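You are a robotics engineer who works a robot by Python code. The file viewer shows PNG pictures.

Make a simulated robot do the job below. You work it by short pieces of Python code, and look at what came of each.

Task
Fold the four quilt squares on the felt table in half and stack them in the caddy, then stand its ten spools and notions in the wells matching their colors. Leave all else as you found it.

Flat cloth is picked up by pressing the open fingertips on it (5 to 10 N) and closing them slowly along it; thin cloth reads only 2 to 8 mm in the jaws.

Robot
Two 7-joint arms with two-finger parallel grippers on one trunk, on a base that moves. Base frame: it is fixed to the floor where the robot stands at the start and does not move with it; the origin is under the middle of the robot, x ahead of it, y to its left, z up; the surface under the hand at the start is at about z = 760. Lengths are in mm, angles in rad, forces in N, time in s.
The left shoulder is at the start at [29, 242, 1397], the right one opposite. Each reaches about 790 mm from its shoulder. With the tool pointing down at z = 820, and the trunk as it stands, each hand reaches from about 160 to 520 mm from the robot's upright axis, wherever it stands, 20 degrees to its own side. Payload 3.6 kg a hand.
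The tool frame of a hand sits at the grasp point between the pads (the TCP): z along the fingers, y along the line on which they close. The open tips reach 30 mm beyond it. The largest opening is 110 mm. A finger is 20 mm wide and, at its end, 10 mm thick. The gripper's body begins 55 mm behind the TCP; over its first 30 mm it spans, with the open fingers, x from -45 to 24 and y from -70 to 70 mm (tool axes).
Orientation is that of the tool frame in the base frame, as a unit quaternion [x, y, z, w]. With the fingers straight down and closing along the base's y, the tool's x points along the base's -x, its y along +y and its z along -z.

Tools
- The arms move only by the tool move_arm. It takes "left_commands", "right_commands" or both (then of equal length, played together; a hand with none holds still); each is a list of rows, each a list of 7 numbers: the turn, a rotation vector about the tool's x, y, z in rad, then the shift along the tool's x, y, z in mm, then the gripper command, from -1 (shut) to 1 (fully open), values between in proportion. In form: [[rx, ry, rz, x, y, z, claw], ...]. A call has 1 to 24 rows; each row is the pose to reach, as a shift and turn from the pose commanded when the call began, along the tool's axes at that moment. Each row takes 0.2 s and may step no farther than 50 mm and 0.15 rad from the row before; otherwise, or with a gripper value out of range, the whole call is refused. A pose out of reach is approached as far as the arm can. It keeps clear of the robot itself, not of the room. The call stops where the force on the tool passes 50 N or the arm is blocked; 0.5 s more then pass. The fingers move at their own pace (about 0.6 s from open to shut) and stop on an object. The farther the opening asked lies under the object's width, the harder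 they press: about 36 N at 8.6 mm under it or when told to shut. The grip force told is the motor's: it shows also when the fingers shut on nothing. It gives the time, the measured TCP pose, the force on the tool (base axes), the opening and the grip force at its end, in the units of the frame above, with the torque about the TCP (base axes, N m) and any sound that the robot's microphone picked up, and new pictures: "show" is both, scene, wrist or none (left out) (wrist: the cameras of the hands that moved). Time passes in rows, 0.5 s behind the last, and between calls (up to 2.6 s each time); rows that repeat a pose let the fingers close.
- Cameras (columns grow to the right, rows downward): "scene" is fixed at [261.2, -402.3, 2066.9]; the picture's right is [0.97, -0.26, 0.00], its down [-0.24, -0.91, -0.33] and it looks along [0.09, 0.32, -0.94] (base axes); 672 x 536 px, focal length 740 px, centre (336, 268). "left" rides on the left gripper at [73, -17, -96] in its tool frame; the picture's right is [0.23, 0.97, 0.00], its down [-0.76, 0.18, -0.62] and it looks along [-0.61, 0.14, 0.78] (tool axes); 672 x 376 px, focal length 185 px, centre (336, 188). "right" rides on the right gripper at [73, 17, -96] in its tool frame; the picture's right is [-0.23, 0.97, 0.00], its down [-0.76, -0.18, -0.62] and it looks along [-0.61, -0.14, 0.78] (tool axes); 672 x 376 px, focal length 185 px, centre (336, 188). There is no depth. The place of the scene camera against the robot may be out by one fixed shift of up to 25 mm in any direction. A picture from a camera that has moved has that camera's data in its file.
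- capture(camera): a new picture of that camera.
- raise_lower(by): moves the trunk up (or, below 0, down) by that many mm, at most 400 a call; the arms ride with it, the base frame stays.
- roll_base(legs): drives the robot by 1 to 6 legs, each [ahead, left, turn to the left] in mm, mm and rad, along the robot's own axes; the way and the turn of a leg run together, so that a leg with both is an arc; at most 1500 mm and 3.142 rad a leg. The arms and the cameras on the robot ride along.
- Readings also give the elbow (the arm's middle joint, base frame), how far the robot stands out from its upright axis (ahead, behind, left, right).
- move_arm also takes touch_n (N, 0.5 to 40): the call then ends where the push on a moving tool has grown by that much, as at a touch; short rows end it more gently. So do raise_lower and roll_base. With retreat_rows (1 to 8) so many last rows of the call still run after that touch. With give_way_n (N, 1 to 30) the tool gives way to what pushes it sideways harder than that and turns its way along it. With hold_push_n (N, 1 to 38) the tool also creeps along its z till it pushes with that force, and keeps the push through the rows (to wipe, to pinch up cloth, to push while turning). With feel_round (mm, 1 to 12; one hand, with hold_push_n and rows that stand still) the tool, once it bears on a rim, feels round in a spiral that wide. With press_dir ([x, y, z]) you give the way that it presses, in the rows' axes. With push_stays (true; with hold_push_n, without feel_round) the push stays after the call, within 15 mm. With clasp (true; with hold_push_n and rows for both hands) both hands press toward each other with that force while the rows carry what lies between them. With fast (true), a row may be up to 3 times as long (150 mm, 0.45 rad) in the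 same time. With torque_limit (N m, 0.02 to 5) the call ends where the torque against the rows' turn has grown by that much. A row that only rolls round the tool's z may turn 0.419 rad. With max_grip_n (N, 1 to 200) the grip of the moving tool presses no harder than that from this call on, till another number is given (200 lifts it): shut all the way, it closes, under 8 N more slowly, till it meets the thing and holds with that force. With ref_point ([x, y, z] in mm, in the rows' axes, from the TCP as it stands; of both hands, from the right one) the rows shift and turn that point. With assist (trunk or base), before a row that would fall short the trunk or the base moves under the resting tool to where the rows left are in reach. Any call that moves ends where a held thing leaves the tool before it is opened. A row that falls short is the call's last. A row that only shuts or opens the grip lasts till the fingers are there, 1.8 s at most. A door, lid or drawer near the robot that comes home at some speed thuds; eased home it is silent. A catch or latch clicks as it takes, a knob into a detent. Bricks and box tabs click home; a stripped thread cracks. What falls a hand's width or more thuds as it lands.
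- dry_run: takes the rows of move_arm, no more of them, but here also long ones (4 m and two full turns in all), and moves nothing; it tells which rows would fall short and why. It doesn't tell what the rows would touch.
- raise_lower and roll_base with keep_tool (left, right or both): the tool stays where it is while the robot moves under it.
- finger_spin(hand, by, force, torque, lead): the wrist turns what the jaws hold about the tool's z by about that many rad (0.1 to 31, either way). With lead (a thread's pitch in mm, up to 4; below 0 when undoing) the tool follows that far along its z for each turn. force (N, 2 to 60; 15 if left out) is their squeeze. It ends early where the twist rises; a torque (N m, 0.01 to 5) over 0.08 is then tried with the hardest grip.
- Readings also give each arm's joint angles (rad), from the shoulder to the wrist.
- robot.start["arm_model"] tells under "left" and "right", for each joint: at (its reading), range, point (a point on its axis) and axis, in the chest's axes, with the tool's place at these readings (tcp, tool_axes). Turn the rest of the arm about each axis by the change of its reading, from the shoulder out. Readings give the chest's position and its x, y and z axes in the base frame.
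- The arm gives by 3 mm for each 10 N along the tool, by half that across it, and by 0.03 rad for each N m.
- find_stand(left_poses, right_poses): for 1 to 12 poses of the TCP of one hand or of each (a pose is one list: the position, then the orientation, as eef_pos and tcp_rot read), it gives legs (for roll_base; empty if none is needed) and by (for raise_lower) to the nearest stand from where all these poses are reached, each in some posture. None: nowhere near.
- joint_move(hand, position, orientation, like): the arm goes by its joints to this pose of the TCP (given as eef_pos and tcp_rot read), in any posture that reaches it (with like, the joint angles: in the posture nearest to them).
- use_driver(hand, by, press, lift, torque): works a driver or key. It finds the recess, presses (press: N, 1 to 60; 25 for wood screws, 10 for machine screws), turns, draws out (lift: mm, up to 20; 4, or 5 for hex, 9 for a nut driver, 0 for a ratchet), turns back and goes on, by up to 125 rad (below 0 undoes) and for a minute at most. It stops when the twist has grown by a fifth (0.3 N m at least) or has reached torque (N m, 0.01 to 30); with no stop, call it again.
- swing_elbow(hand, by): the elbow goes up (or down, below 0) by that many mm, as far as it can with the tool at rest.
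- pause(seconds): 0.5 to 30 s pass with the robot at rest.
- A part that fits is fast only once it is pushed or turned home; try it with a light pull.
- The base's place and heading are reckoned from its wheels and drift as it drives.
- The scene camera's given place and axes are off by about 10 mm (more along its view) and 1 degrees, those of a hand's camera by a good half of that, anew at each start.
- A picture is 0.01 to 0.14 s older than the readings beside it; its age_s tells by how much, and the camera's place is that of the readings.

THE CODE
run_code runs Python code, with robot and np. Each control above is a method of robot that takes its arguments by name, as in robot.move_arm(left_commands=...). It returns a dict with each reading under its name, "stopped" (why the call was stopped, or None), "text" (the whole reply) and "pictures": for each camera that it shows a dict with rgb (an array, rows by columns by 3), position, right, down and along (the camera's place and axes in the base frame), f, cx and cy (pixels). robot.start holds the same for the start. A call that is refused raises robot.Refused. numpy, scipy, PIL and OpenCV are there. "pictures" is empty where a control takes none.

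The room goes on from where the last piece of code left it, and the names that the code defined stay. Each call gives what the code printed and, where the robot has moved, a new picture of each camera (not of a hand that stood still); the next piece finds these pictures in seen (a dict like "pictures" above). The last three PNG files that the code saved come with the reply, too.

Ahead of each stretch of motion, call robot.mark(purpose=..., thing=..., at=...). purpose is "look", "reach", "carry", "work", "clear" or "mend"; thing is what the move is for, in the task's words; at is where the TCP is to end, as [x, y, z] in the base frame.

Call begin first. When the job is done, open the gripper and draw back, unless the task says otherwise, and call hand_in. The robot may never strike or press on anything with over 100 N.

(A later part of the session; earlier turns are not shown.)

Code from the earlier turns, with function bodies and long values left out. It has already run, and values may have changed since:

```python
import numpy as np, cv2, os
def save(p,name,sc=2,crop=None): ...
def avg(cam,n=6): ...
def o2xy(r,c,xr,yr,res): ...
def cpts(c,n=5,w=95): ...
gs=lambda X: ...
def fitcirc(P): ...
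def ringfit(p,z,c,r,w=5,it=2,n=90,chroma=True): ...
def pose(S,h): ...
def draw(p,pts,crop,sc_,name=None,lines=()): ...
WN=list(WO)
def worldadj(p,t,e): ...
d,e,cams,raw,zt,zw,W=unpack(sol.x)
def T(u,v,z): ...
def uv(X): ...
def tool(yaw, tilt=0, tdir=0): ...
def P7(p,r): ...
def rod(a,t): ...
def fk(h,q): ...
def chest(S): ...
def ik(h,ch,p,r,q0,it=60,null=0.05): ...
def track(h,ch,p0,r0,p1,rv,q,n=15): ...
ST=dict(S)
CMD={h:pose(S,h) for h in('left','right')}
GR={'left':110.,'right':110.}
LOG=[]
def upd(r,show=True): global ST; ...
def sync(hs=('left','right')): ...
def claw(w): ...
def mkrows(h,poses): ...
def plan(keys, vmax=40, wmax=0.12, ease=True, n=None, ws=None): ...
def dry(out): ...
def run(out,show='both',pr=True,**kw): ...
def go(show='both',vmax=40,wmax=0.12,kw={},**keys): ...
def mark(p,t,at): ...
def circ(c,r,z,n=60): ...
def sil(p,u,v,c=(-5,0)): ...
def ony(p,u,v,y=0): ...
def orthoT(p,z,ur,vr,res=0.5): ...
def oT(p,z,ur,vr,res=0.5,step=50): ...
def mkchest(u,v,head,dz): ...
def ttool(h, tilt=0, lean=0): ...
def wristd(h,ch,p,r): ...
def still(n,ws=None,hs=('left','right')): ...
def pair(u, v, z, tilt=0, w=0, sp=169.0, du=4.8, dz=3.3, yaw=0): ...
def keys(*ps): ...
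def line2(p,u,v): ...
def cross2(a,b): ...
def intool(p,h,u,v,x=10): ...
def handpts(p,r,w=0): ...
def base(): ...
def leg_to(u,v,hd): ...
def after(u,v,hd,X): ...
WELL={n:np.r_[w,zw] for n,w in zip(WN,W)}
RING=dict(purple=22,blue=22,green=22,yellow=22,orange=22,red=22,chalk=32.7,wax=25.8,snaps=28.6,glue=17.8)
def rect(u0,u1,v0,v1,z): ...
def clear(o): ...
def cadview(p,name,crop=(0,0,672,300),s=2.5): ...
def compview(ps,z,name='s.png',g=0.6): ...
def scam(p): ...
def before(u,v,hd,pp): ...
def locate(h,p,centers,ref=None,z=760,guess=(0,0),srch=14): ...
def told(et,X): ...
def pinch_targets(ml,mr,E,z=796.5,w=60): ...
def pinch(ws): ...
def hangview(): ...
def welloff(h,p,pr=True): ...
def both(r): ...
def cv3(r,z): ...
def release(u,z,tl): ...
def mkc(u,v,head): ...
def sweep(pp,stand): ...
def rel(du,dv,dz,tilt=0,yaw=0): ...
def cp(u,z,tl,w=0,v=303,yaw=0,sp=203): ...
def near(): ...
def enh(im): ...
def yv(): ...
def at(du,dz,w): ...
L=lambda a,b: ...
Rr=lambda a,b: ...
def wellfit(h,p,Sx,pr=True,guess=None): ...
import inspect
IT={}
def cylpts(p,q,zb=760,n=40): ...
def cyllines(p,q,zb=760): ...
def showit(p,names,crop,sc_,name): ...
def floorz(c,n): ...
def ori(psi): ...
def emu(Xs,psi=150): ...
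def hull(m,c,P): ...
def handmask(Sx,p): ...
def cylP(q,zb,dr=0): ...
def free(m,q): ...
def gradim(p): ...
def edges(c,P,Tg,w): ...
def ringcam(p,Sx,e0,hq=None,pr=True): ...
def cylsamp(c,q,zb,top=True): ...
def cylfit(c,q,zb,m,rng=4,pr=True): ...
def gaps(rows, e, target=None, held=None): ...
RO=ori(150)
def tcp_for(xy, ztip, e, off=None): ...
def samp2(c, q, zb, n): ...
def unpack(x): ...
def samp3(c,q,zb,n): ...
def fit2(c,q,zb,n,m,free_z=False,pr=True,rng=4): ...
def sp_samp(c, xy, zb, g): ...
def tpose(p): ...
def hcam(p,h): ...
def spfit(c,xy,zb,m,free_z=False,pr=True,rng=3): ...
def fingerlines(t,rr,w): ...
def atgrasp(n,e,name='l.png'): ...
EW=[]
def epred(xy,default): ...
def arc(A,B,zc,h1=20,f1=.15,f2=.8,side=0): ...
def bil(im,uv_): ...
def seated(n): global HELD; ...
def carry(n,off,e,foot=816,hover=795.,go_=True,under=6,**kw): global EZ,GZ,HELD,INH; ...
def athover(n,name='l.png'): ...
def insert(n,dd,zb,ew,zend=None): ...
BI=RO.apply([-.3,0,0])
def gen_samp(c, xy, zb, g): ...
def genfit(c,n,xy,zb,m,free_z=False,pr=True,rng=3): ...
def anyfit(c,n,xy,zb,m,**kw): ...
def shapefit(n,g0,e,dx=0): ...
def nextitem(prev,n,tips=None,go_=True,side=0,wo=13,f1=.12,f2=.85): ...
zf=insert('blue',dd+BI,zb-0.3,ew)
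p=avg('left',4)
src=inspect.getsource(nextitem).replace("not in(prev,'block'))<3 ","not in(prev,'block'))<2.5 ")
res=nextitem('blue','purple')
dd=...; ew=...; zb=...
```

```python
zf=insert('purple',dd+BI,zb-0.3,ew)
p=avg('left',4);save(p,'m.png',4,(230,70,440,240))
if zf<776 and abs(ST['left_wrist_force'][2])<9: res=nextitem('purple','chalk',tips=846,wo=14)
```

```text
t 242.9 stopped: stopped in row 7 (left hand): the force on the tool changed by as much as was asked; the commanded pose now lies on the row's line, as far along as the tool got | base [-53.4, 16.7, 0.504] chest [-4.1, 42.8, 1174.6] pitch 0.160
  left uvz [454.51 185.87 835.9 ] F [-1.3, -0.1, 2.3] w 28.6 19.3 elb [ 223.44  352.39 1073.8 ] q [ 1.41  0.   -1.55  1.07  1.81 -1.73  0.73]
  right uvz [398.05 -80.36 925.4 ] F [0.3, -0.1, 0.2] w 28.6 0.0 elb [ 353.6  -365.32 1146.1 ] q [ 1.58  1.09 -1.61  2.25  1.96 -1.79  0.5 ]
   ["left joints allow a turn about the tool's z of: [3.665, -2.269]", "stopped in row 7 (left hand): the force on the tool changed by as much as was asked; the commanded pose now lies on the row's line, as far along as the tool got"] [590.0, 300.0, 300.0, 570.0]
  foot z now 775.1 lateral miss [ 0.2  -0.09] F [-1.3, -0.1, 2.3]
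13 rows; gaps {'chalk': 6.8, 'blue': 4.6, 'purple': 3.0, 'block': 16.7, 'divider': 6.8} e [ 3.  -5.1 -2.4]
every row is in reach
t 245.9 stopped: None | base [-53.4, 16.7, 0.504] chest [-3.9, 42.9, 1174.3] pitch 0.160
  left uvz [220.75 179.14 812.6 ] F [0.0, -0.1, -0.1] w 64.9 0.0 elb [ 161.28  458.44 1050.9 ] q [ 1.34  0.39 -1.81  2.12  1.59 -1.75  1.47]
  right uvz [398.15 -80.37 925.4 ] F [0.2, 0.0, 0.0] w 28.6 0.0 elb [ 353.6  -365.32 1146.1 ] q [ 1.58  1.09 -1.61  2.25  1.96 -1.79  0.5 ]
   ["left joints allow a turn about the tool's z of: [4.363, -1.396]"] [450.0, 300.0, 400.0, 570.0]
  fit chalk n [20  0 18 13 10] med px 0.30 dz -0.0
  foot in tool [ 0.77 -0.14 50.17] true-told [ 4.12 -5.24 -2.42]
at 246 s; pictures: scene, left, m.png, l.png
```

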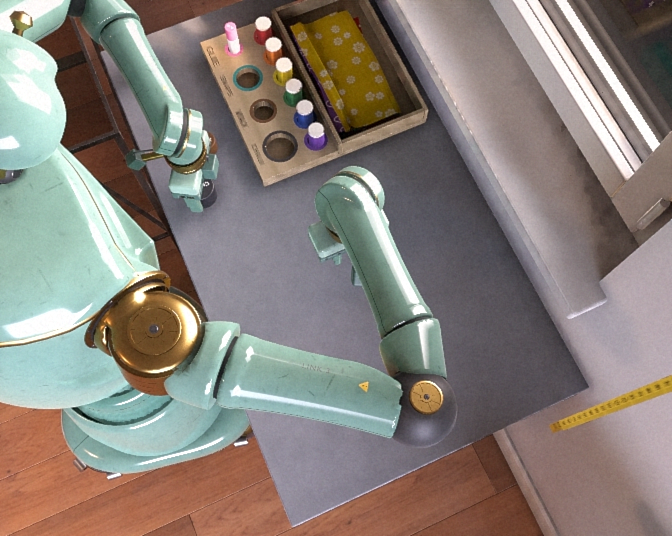

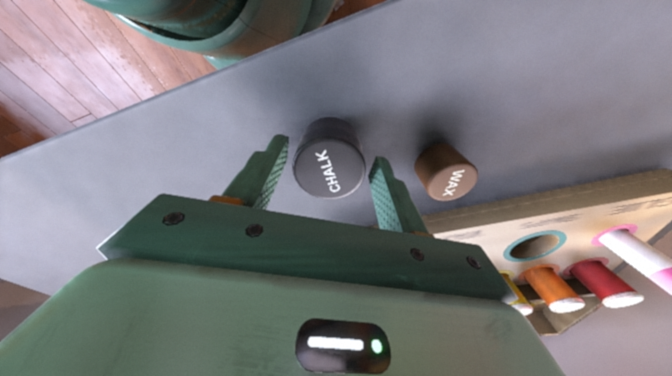

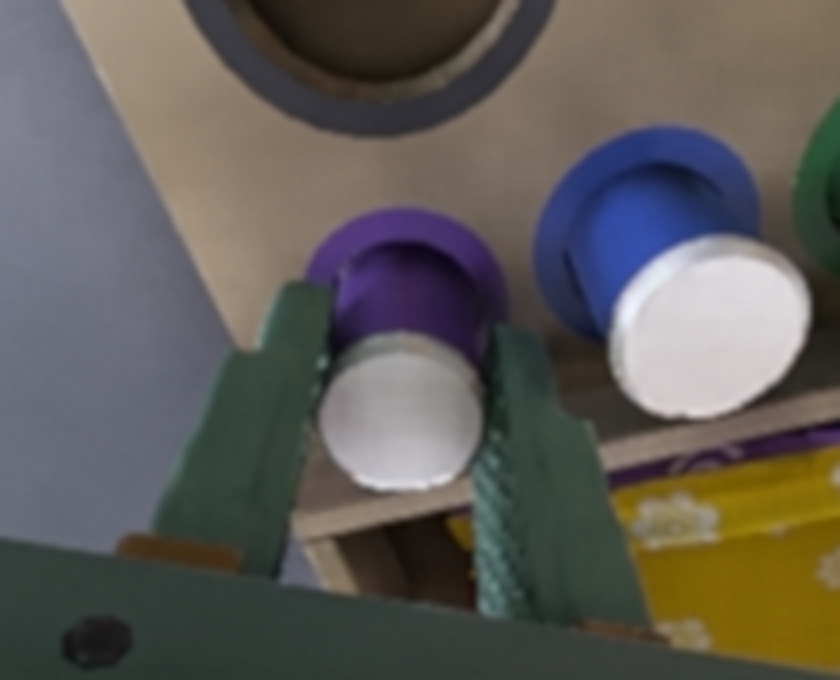

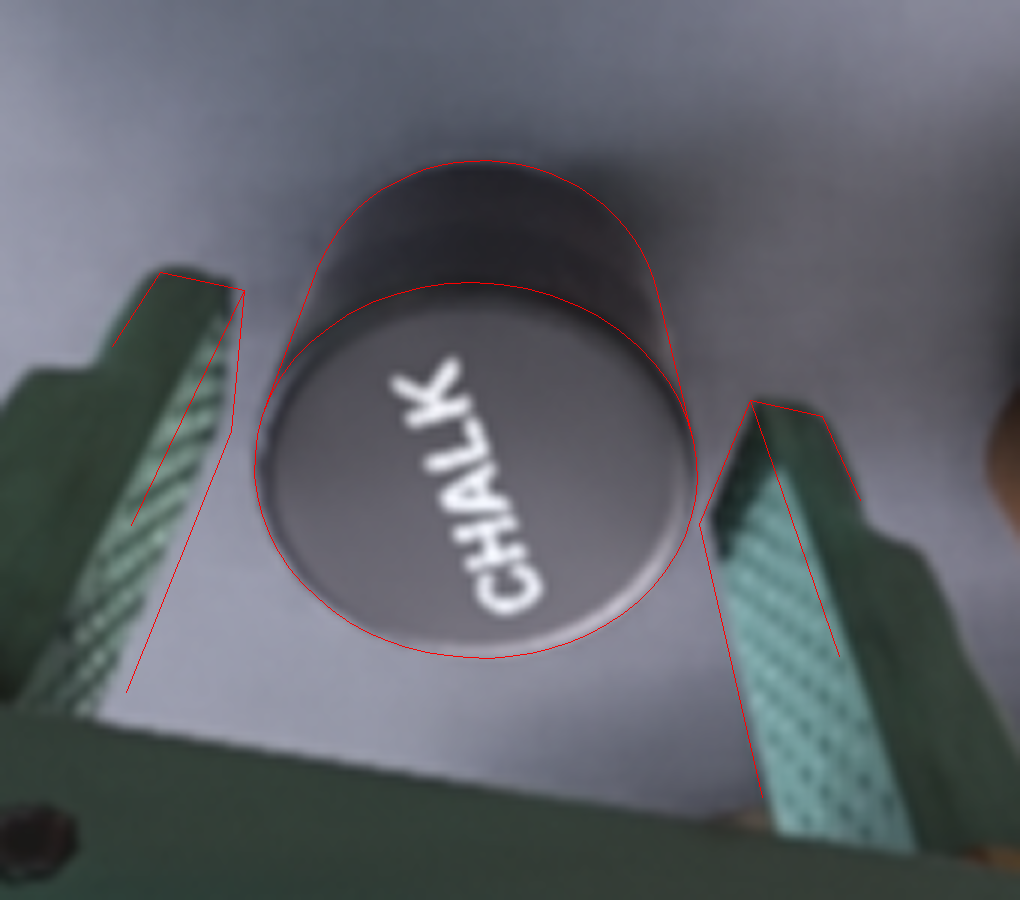

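```python
REF={'chalk':(avg('left',8),res[0].copy())}
if carry('chalk',*res,foot=808,h1=22,f1=.16,f2=.72): dd,zb,ew=athover('chalk')
```

```text
9 rows; gaps {'block': 3.8}
every row is in reach
t 248.9 stopped: None | base [-53.4, 16.7, 0.504] chest [-4.0, 42.9, 1175.0] pitch 0.160
  left uvz [387.93 201.2  847.9 ] F [-0.3, -0.1, -0.6] w 50.3 21.3 elb [ 199.64  417.43 1079.2 ] q [ 1.43  0.22 -1.61  1.51  1.82 -1.75  0.97]
  right uvz [398.16 -80.27 925.4 ] F [0.1, 0.1, 0.1] w 28.6 0.0 elb [ 353.6  -365.32 1146.1 ] q [ 1.58  1.09 -1.61  2.25  1.96 -1.78  0.5 ]
   ["left joints allow a turn about the tool's z of: [4.014, -2.094]"] [530.0, 300.0, 340.0, 570.0]
rings: n 315 true-told [ 3.6  -5.58 -2.3 ] mrad [-1.3  1.8 -4.1] med px 0.22
  fit chalk n [13  0 23  1 15] med px 0.24 dz 0.6
  foot z 796.0 foot in tool [ 1.67  0.66 49.59] expected [0.77 0.9 ] well-foot (u,v) [-0.73 -1.14] | reached-cmd [0.54 0.55 0.3 ] tilt mrad [-2.  -0.1 -2.6]
at 249 s; pictures: scene, left, l.png
```

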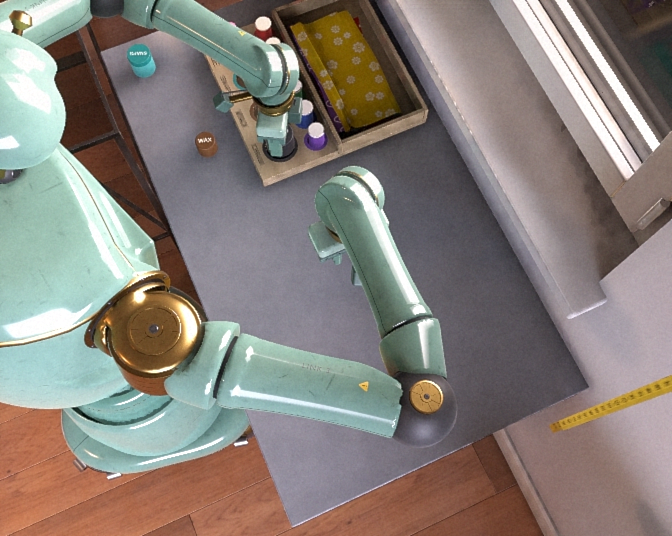

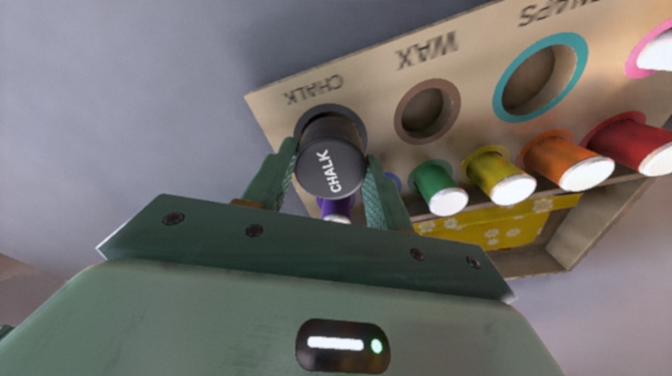

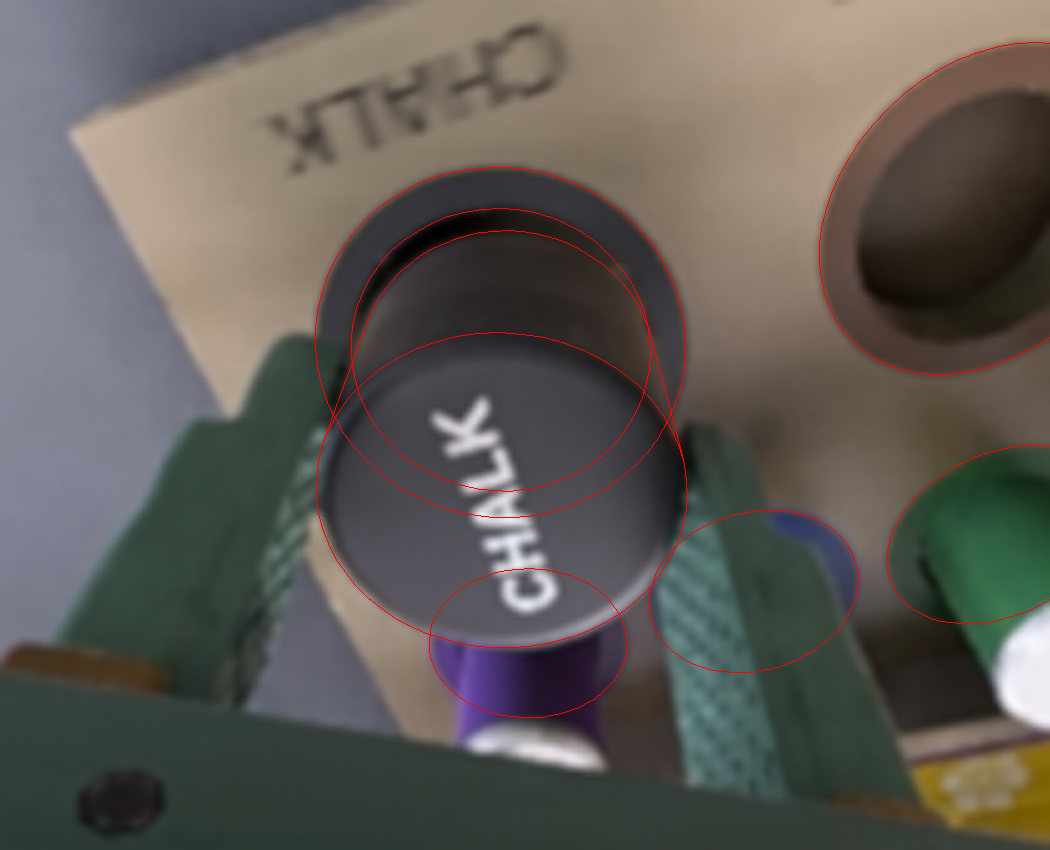

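```python
zf=insert('chalk',dd+RO.apply([.2,0,0]),zb-0.4,ew,zend=773.9)
p=avg('left',4);save(p,'m.png',4,(230,70,440,240))
if zf<776 and abs(ST['left_wrist_force'][2])<9: res=nextitem('chalk','wax',tips=830,wo=14,f1=.16,f2=.8)
```

```text
t 250.8 stopped: None | base [-53.4, 16.7, 0.504] chest [-4.2, 42.6, 1175.1] pitch 0.159
  left uvz [386.78 200.25 827.4 ] F [0.5, -0.6, 3.7] w 50.3 21.1 elb [ 197.27  413.74 1066.9 ] q [ 1.39  0.21 -1.61  1.48  1.77 -1.72  0.94]
  right uvz [398.02 -80.55 925.4 ] F [0.1, 0.1, 0.0] w 28.6 0.0 elb [ 353.6  -365.32 1146.1 ] q [ 1.58  1.09 -1.61  2.25  1.96 -1.78  0.5 ]
   ["left joints allow a turn about the tool's z of: [4.014, -2.094]"] [530.0, 300.0, 340.0, 570.0]
  foot z now 775.1 lateral miss [-0.24  0.1 ] F [0.5, -0.6, 3.7]
9 rows; gaps {'wax': 7.0, 'blue': 19.9, 'chalk': 3.0, 'block': 7.0} e [ 3.6 -5.1 -2.5]
every row is in reach
t 253.5 stopped: None | base [-53.4, 16.7, 0.504] chest [-4.2, 42.9, 1175.0] pitch 0.160
  left uvz [262.09 266.57 810.5 ] F [0.0, 0.0, 0.0] w 51.3 0.0 elb [ 114.99  508.69 1062.1 ] q [ 1.33  0.61 -1.7   2.02  1.61 -1.68  1.1 ]
  right uvz [398.06 -80.26 925.4 ] F [0.1, 0.0, 0.1] w 28.6 0.0 elb [ 353.6  -365.32 1146.1 ] q [ 1.58  1.09 -1.61  2.25  1.96 -1.78  0.5 ]
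   ["left joints allow a turn about the tool's z of: [4.014, -1.92]"] [450.0, 300.0, 460.0, 570.0]
  fit wax n [24  0 24 20  5] med px 0.20 dz -0.0
  foot in tool [-0.35  0.95 48.05] true-told [ 3.95 -5.41 -2.45]
at 254 s; pictures: scene, left, m.png, l.png
```

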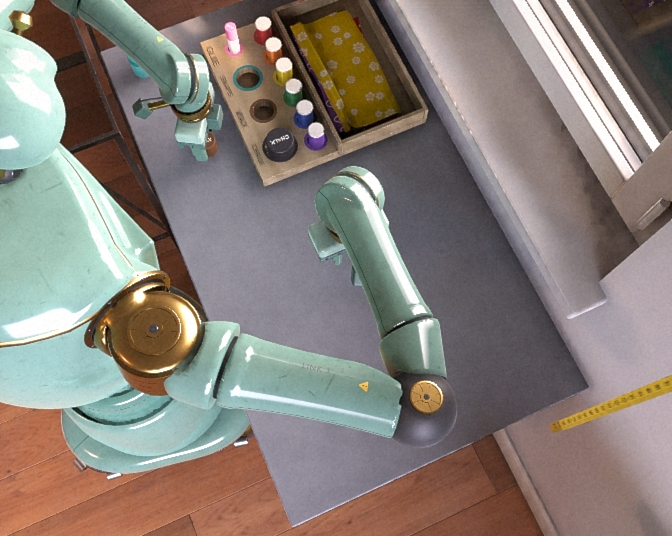

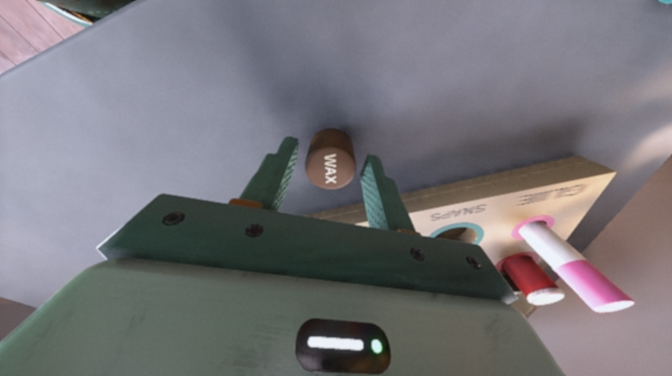

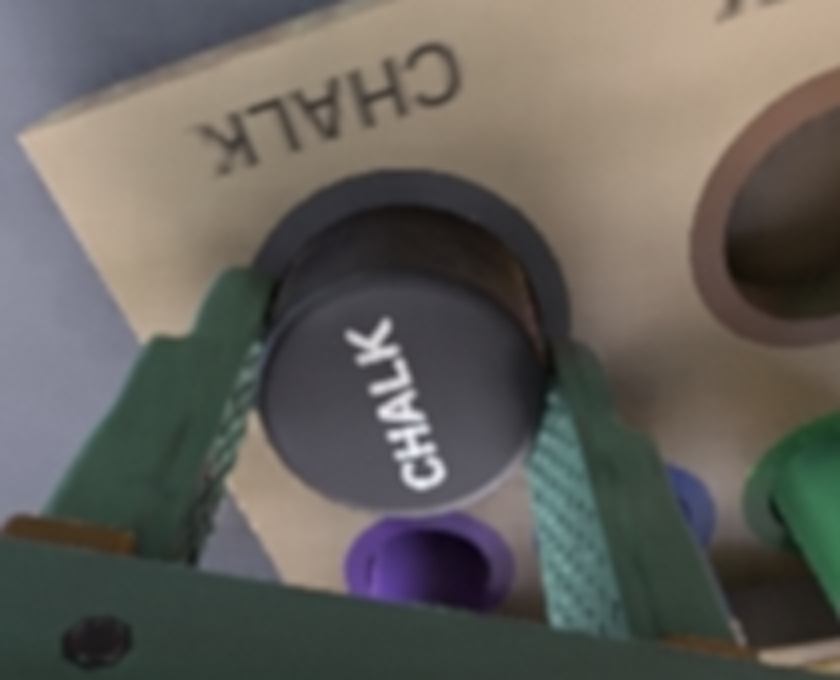

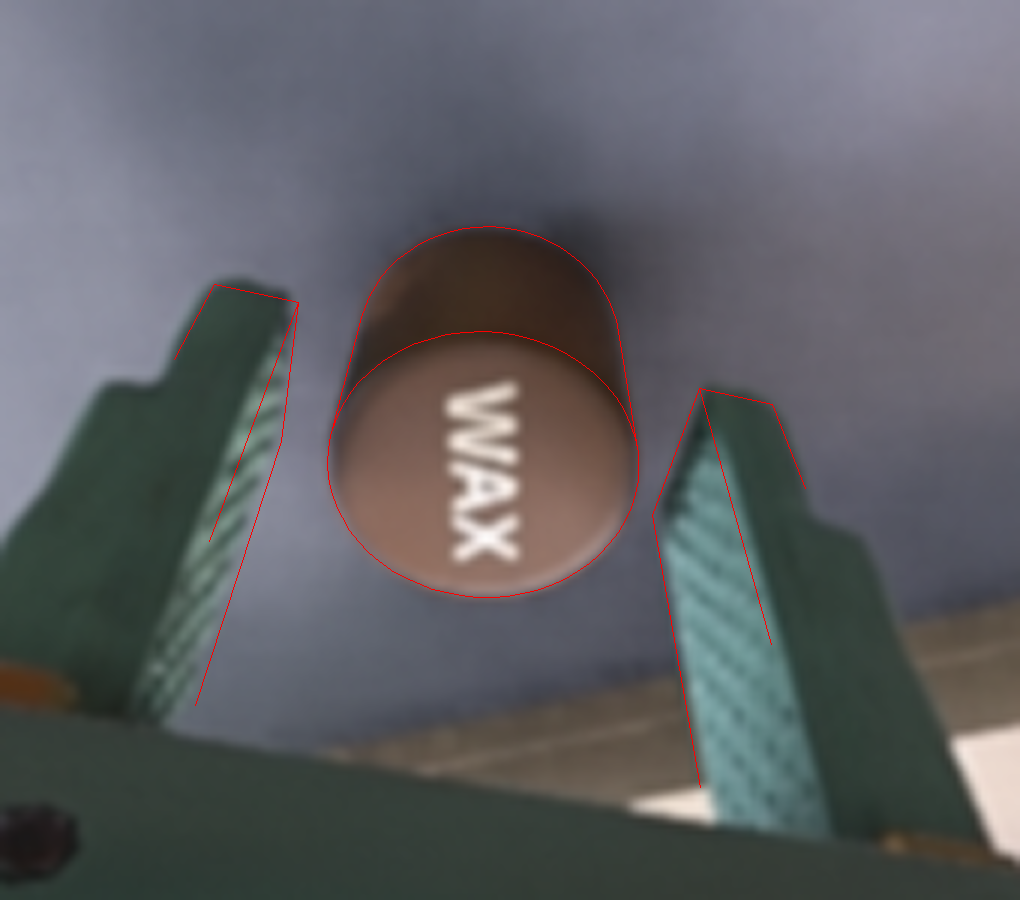

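```python
if carry('wax',*res,foot=808,h1=28,f1=.16,f2=.7,under=5): dd,zb,ew=athover('wax')
```

```text
8 rows; gaps {'block': 3.7}
every row is in reach
t 255.8 stopped: None | base [-53.4, 16.7, 0.504] chest [-4.0, 42.8, 1175.0] pitch 0.160
  left uvz [386.01 283.15 844.7 ] F [-0.3, -0.5, -0.2] w 36.4 14.6 elb [ 167.68  467.61 1084.9 ] q [ 1.43  0.41 -1.59  1.55  1.82 -1.71  0.8 ]
  right uvz [398.18 -80.17 925.4 ] F [0.2, 0.1, 0.3] w 28.6 0.0 elb [ 353.6  -365.32 1146.1 ] q [ 1.58  1.09 -1.61  2.25  1.96 -1.78  0.5 ]
   ["left joints allow a turn about the tool's z of: [3.84, -2.269]"] [560.0, 300.0, 400.0, 570.0]
rings: n 267 true-told [ 3.63 -5.59 -1.98] mrad [-2.7  4.2 -2.8] med px 0.15
  fit wax n [14  0 21  5  3] med px 0.13 dz -0.4
  foot z 794.3 foot in tool [ 0.15  0.31 48.43] expected [-0.35  0.9 ] well-foot (u,v) [ 0.29 -0.  ] | reached-cmd [ 0.09  0.11 -0.8 ] tilt mrad [-4.6  4.9 -1.3]
at 256 s; pictures: scene, left, l.png
```

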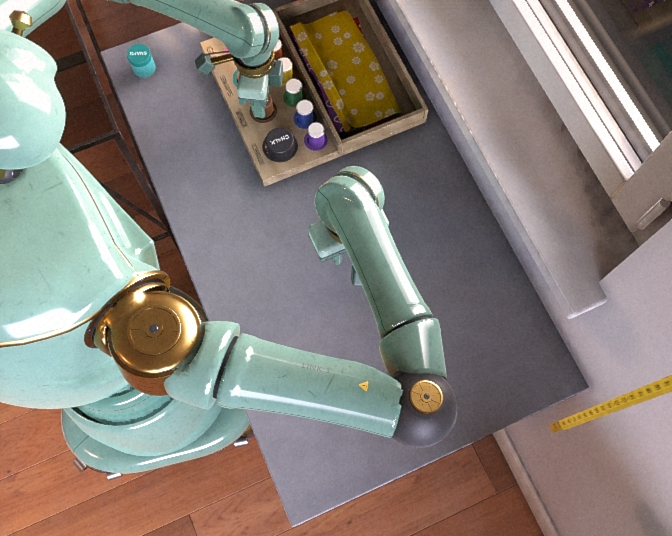

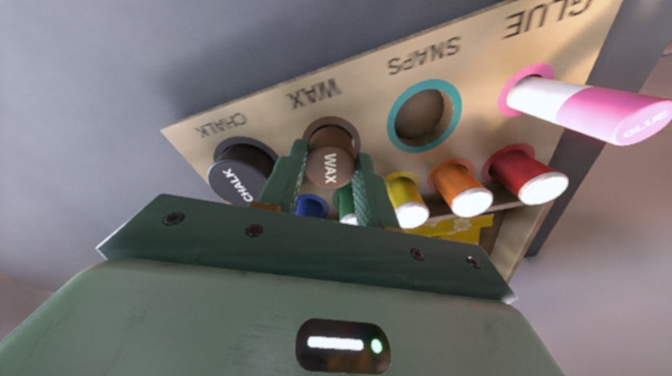

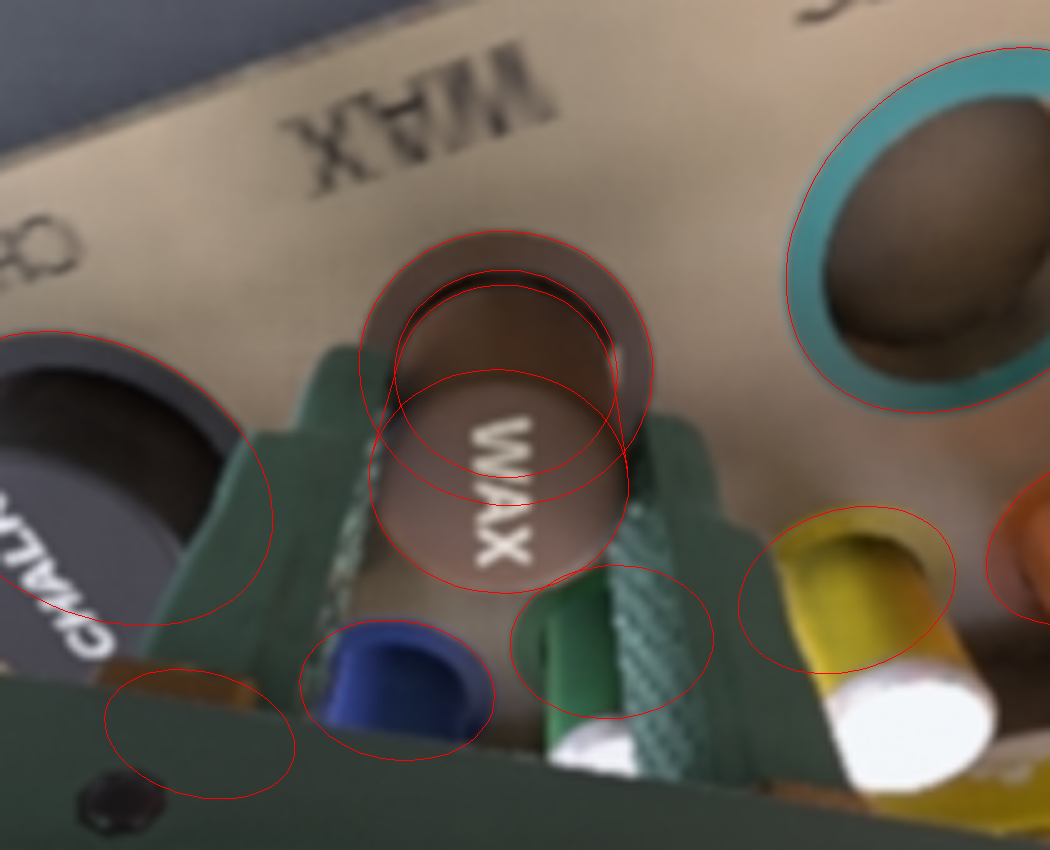

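```python
zf=insert('wax',dd,zb+0.2,ew,zend=773.7)
p=avg('left',4);save(p,'m.png',4,(230,70,440,240))
if zf<776 and abs(ST['left_wrist_force'][2])<9: res=nextitem('wax','snaps',tips=834,wo=14,f1=.1,f2=.86)
```

```text
t 257.4 stopped: None | base [-53.4, 16.7, 0.504] chest [-4.1, 42.8, 1175.1] pitch 0.160
  left uvz [386.07 282.83 824.9 ] F [-0.6, 0.0, 1.6] w 36.4 14.9 elb [ 167.07  462.74 1072.9 ] q [ 1.4   0.4  -1.6   1.51  1.78 -1.68  0.77]
  right uvz [398.15 -80.37 925.4 ] F [0.1, 0.2, 0.3] w 28.6 0.1 elb [ 353.6  -365.32 1146.1 ] q [ 1.58  1.09 -1.61  2.25  1.96 -1.78  0.5 ]
   ["left joints allow a turn about the tool's z of: [3.84, -2.269]"] [560.0, 300.0, 400.0, 570.0]
  foot z now 774.7 lateral miss [-0.24 -0.31] F [-0.6, 0.0, 1.6]
13 rows; gaps {'snaps': 6.8, 'wax': 2.1, 'block': 4.5} e [ 3.9 -5.2 -2.6]
every row is in reach
t 260.7 stopped: None | base [-53.4, 16.7, 0.504] chest [-4.3, 42.8, 1175.1] pitch 0.159
  left uvz [212.06 482.12 817.2 ] F [-0.3, -0.2, 0.1] w 57.8 0.1 elb [ -42.06  582.48 1106.9 ] q [ 1.25  1.19 -1.56  1.97  1.66 -1.48  0.38]
  right uvz [397.97 -80.24 925.5 ] F [0.0, 0.0, 0.2] w 28.6 0.0 elb [ 353.6  -365.32 1146.1 ] q [ 1.58  1.09 -1.61  2.25  1.96 -1.78  0.5 ]
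   ["left joints allow a turn about the tool's z of: [3.316, -2.618]"] [470.0, 300.0, 590.0, 570.0]
  fit snaps n [21  0 22 15 22] med px 0.23 dz -0.0
  foot in tool [ 0.55  0.54 54.61] true-told [ 4.73 -5.06 -2.59]
at 261 s; pictures: scene, left, m.png, l.png
```

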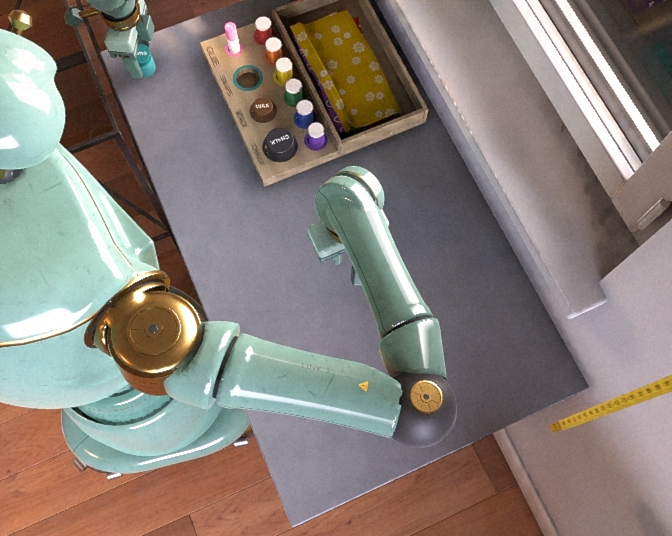

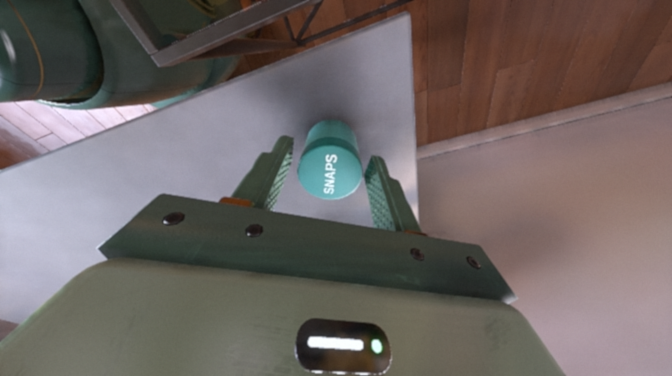

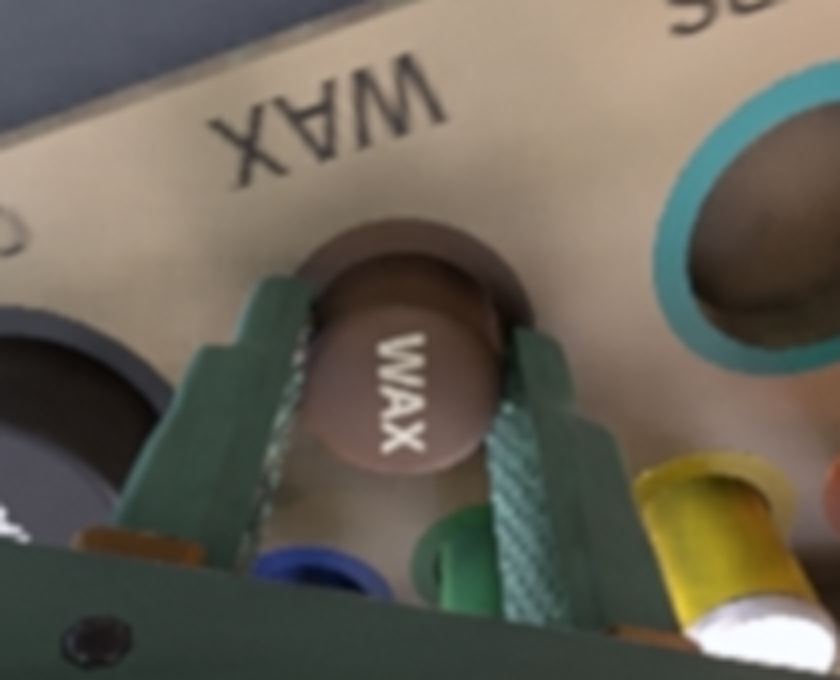

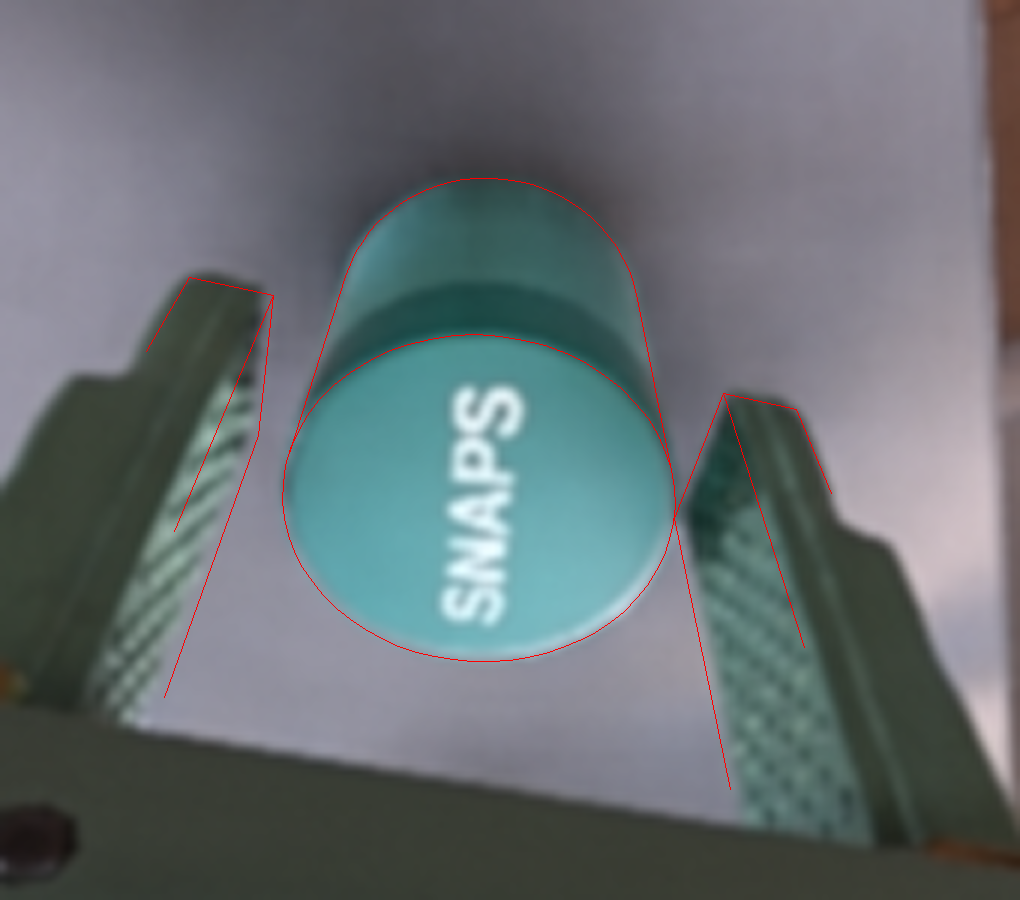

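```python
if carry('snaps',*res,foot=808,h1=22,f1=.16,f2=.75,side=-12): dd,zb,ew=athover('snaps')
```

```text
11 rows; gaps {'glue': 15.8, 'block': 4.2}
every row is in reach
t 263.5 stopped: None | base [-53.4, 16.7, 0.504] chest [-4.0, 42.9, 1175.0] pitch 0.160
  left uvz [386.08 360.05 852.5 ] F [-0.6, -0.6, -0.4] w 43.2 19.7 elb [ 137.18  501.49 1089.  ] q [ 1.42  0.56 -1.53  1.52  1.84 -1.72  0.62]
  right uvz [398.18 -80.17 925.4 ] F [0.2, 0.0, 0.1] w 28.6 0.0 elb [ 353.6  -365.32 1146.1 ] q [ 1.58  1.09 -1.61  2.25  1.96 -1.78  0.5 ]
   ["left joints allow a turn about the tool's z of: [3.665, -2.443]"] [590.0, 300.0, 450.0, 570.0]
rings: n 157 true-told [ 3.62 -5.21 -1.85] mrad [-4.1  4.8 -3.7] med px 0.12
  fit snaps n [14  0 24  6 16] med px 0.23 dz 0.2
  foot z 796.2 foot in tool [ 0.93  0.74 54.41] expected [0.55 0.9 ] well-foot (u,v) [ 0.51 -0.12] | reached-cmd [-0.18 -0.43  0.3 ] tilt mrad [-4.8  2.9 -4.1]
at 264 s; pictures: scene, left, l.png
```

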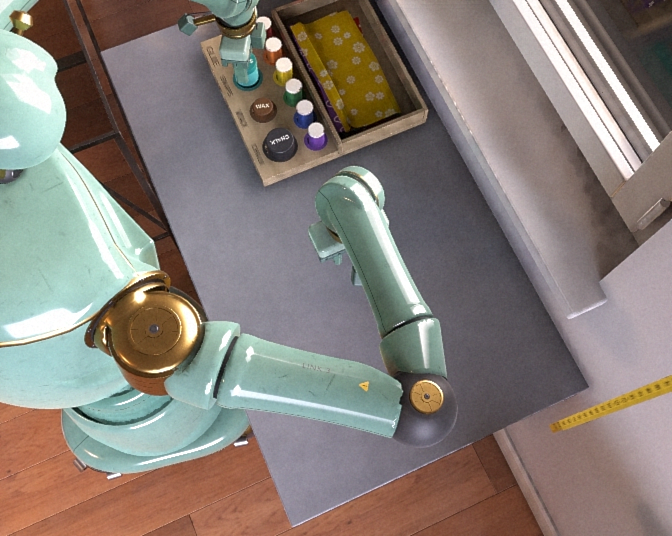

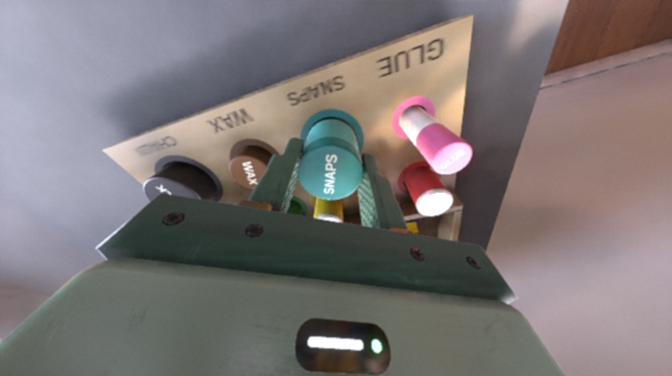

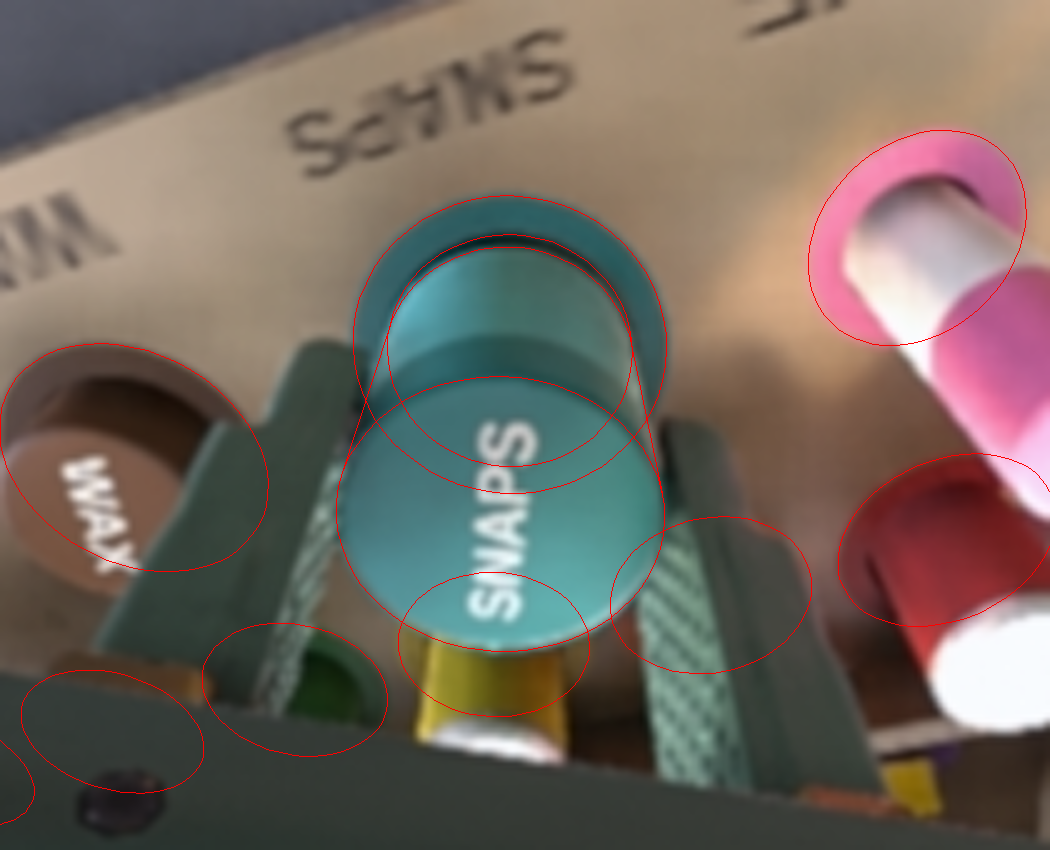

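```python
zf=insert('snaps',dd*.8,zb-0.3,ew,zend=773.8)
p=avg('left',4);save(p,'m.png',4,(230,70,440,240))
if zf<776 and abs(ST['left_wrist_force'][2])<9:
    seated('snaps');A=CMD['left'][0].copy();w0=2*IT['snaps'][3]+7;up=A.copy();up[2]=IT['snaps'][2]+10+32.3;Xe=T(270,372,935);k1=A+(Xe-A)*.22;k1[2]=905
    sync(('right',));q0,rq=CMD['right'];old=GR['left'];GR['left']=w0
    o=plan({'left':[(up,RO,w0),(k1,RO,w0+4),(Xe,RO,100)],'right':[(q0,rq,45),(q0,rq,65),(q0,rq,100)]},vmax=34);g=gaps(o['left'],EW[-1][1]);GR['left']=old;print(g)
    o={'left':[(A,CMD['left'][1],w0)]+o['left'],'right':[(q0,rq,GR['right'])]+o['right']}
    if min(g.values())>2 and 'every row' in dry(o)['text']:
        mark('clear','snaps jar',Xe);run(o,show='none')
        pS=avg('scene',10);save(pS,'s.png',5,(185,0,440,200))
```

```text
t 265.2 stopped: None | base [-53.4, 16.7, 0.504] chest [-4.3, 42.5, 1175.1] pitch 0.159
  left uvz [386.25 360.53 831.2 ] F [-0.6, -0.6, 2.9] w 43.2 20.3 elb [ 136.67  497.32 1076.9 ] q [ 1.38  0.55 -1.53  1.48  1.79 -1.68  0.58]
  right uvz [397.92 -80.54 925.5 ] F [0.1, 0.1, 0.1] w 28.6 0.1 elb [ 353.6  -365.32 1146.1 ] q [ 1.58  1.09 -1.61  2.25  1.96 -1.78  0.5 ]
   ["left joints allow a turn about the tool's z of: [3.491, -2.443]"] [590.0, 300.0, 450.0, 570.0]
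  foot z now 774.6 lateral miss [-0.23  0.58] F [-0.6, -0.6, 2.9]
{'snaps': 3.1, 'block': 10.7}
every row is in reach
t 267.7 stopped: None | base [-53.4, 16.7, 0.504] chest [-4.0, 42.9, 1175.0] pitch 0.160
  left uvz [270.11 372.83 935.1 ] F [-0.1, -0.4, -0.2] w 100.0 0.1 elb [  53.65  565.2  1142.1 ] q [ 1.59  0.91 -1.56  2.1   2.03 -1.85  0.89]
  right uvz [398.31 -79.99 925.3 ] F [0.1, -0.1, 0.1] w 100.6 0.0 elb [ 354.04 -364.38 1146.  ] q [ 1.58  1.09 -1.61  2.25  1.96 -1.79  0.51]
   ["left joints allow a turn about the tool's z of: [4.363, -2.269]", "right joints allow a turn about the tool's z of: [2.618, -4.014]"] [480.0, 300.0, 530.0, 560.0]
at 268 s; pictures: scene, right, left, m.png, s.png
```

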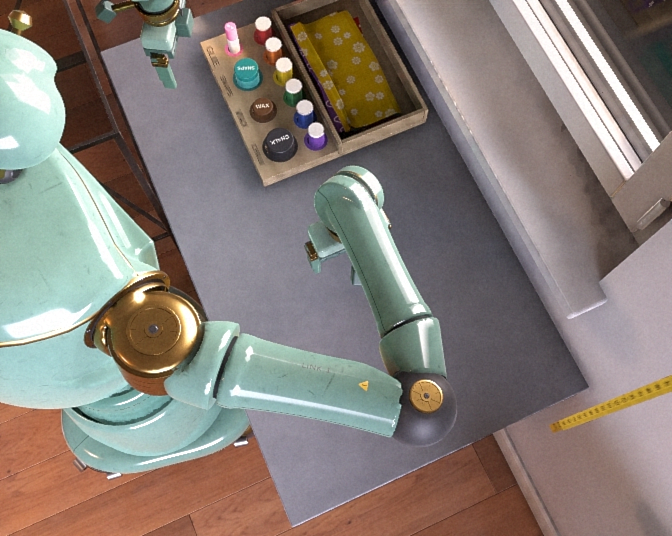

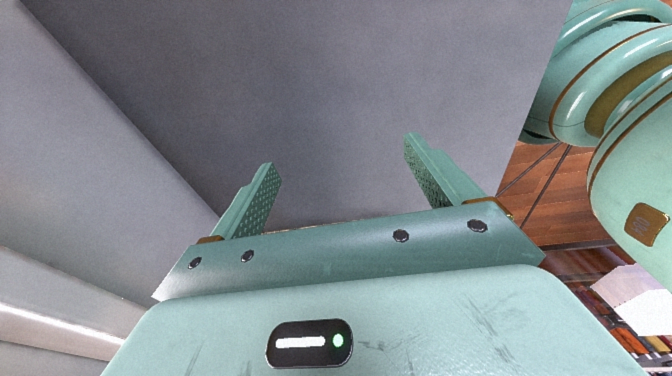

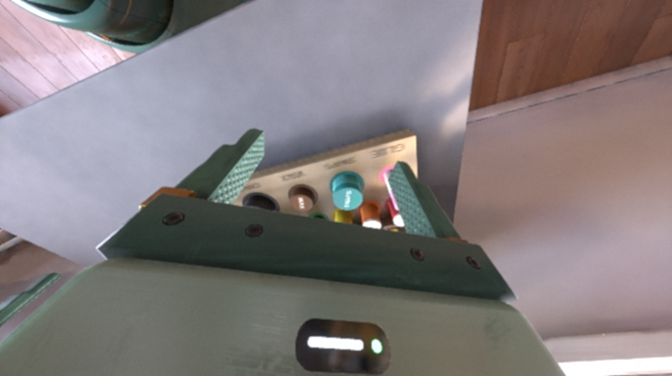

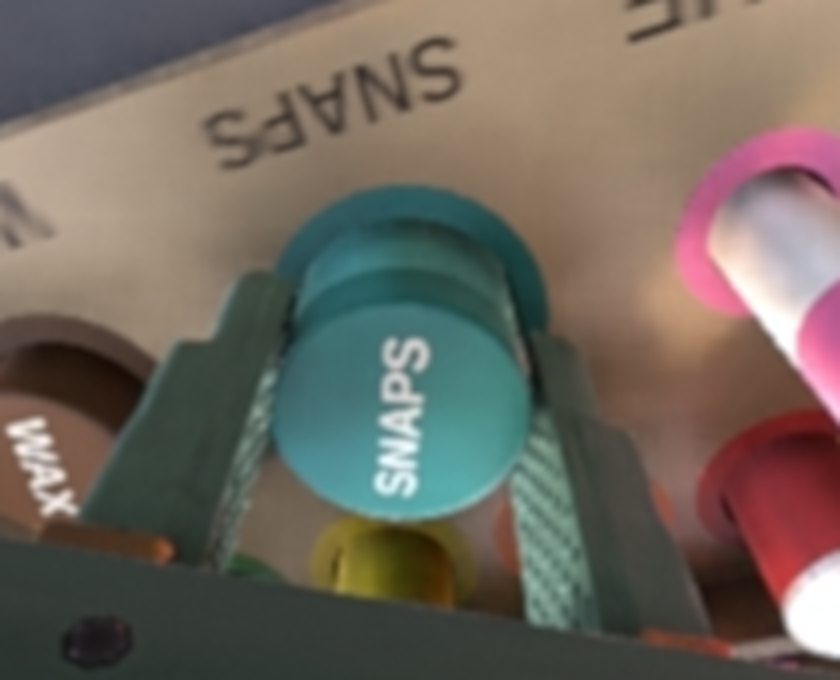

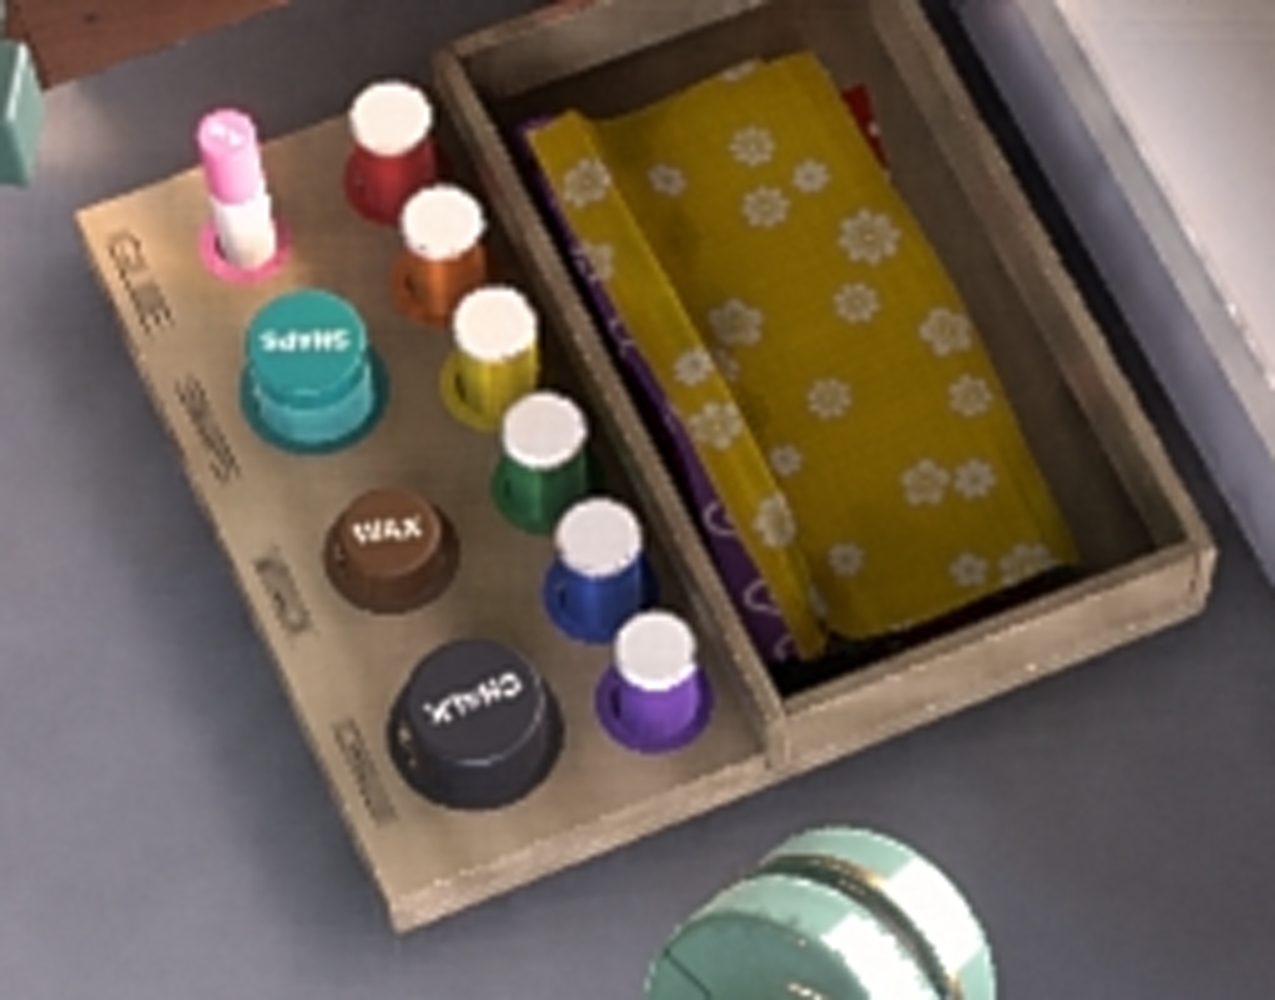

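```python
cF=scam(pS)
ls=[circ(IT[n],IT[n][3],IT[n][2]) for n in IT]+[circ(WELL[n],RING[n],zw) for n in WN]
draw(cF,[],(195,5,345,175),7,'s.png',ls)
for n in IT:
    q,g=ringfit(cF,IT[n][2],IT[n],IT[n][3],w=3);print(n,'top off (u,v)',np.round(uv(np.r_[q[:2]-WELL[n][:2],0])[:2],1),round(g,2))
print([l['text'] for l in LOG if 'sound' in l.get('text','').lower() or 'thud' in l.get('text','').lower()])
```

```text
green top off (u,v) [-0.3 -0. ] 0.94
snaps top off (u,v) [-0.1 -1.5] 0.93
yellow top off (u,v) [ 0.6 -0.7] 0.94
blue top off (u,v) [0.4 0. ] 0.97
purple top off (u,v) [ 1.  -1.3] 0.81
orange top off (u,v) [-0.5 -1.6] 0.89
glue top off (u,v) [ 1.3 -0.1] 0.79
wax top off (u,v) [-0.1 -0.9] 0.8
chalk top off (u,v) [ 0.1 -1.3] 0.78
red top off (u,v) [-0.2 -0.5] 0.96
[]
at 268 s; pictures: s.png
```

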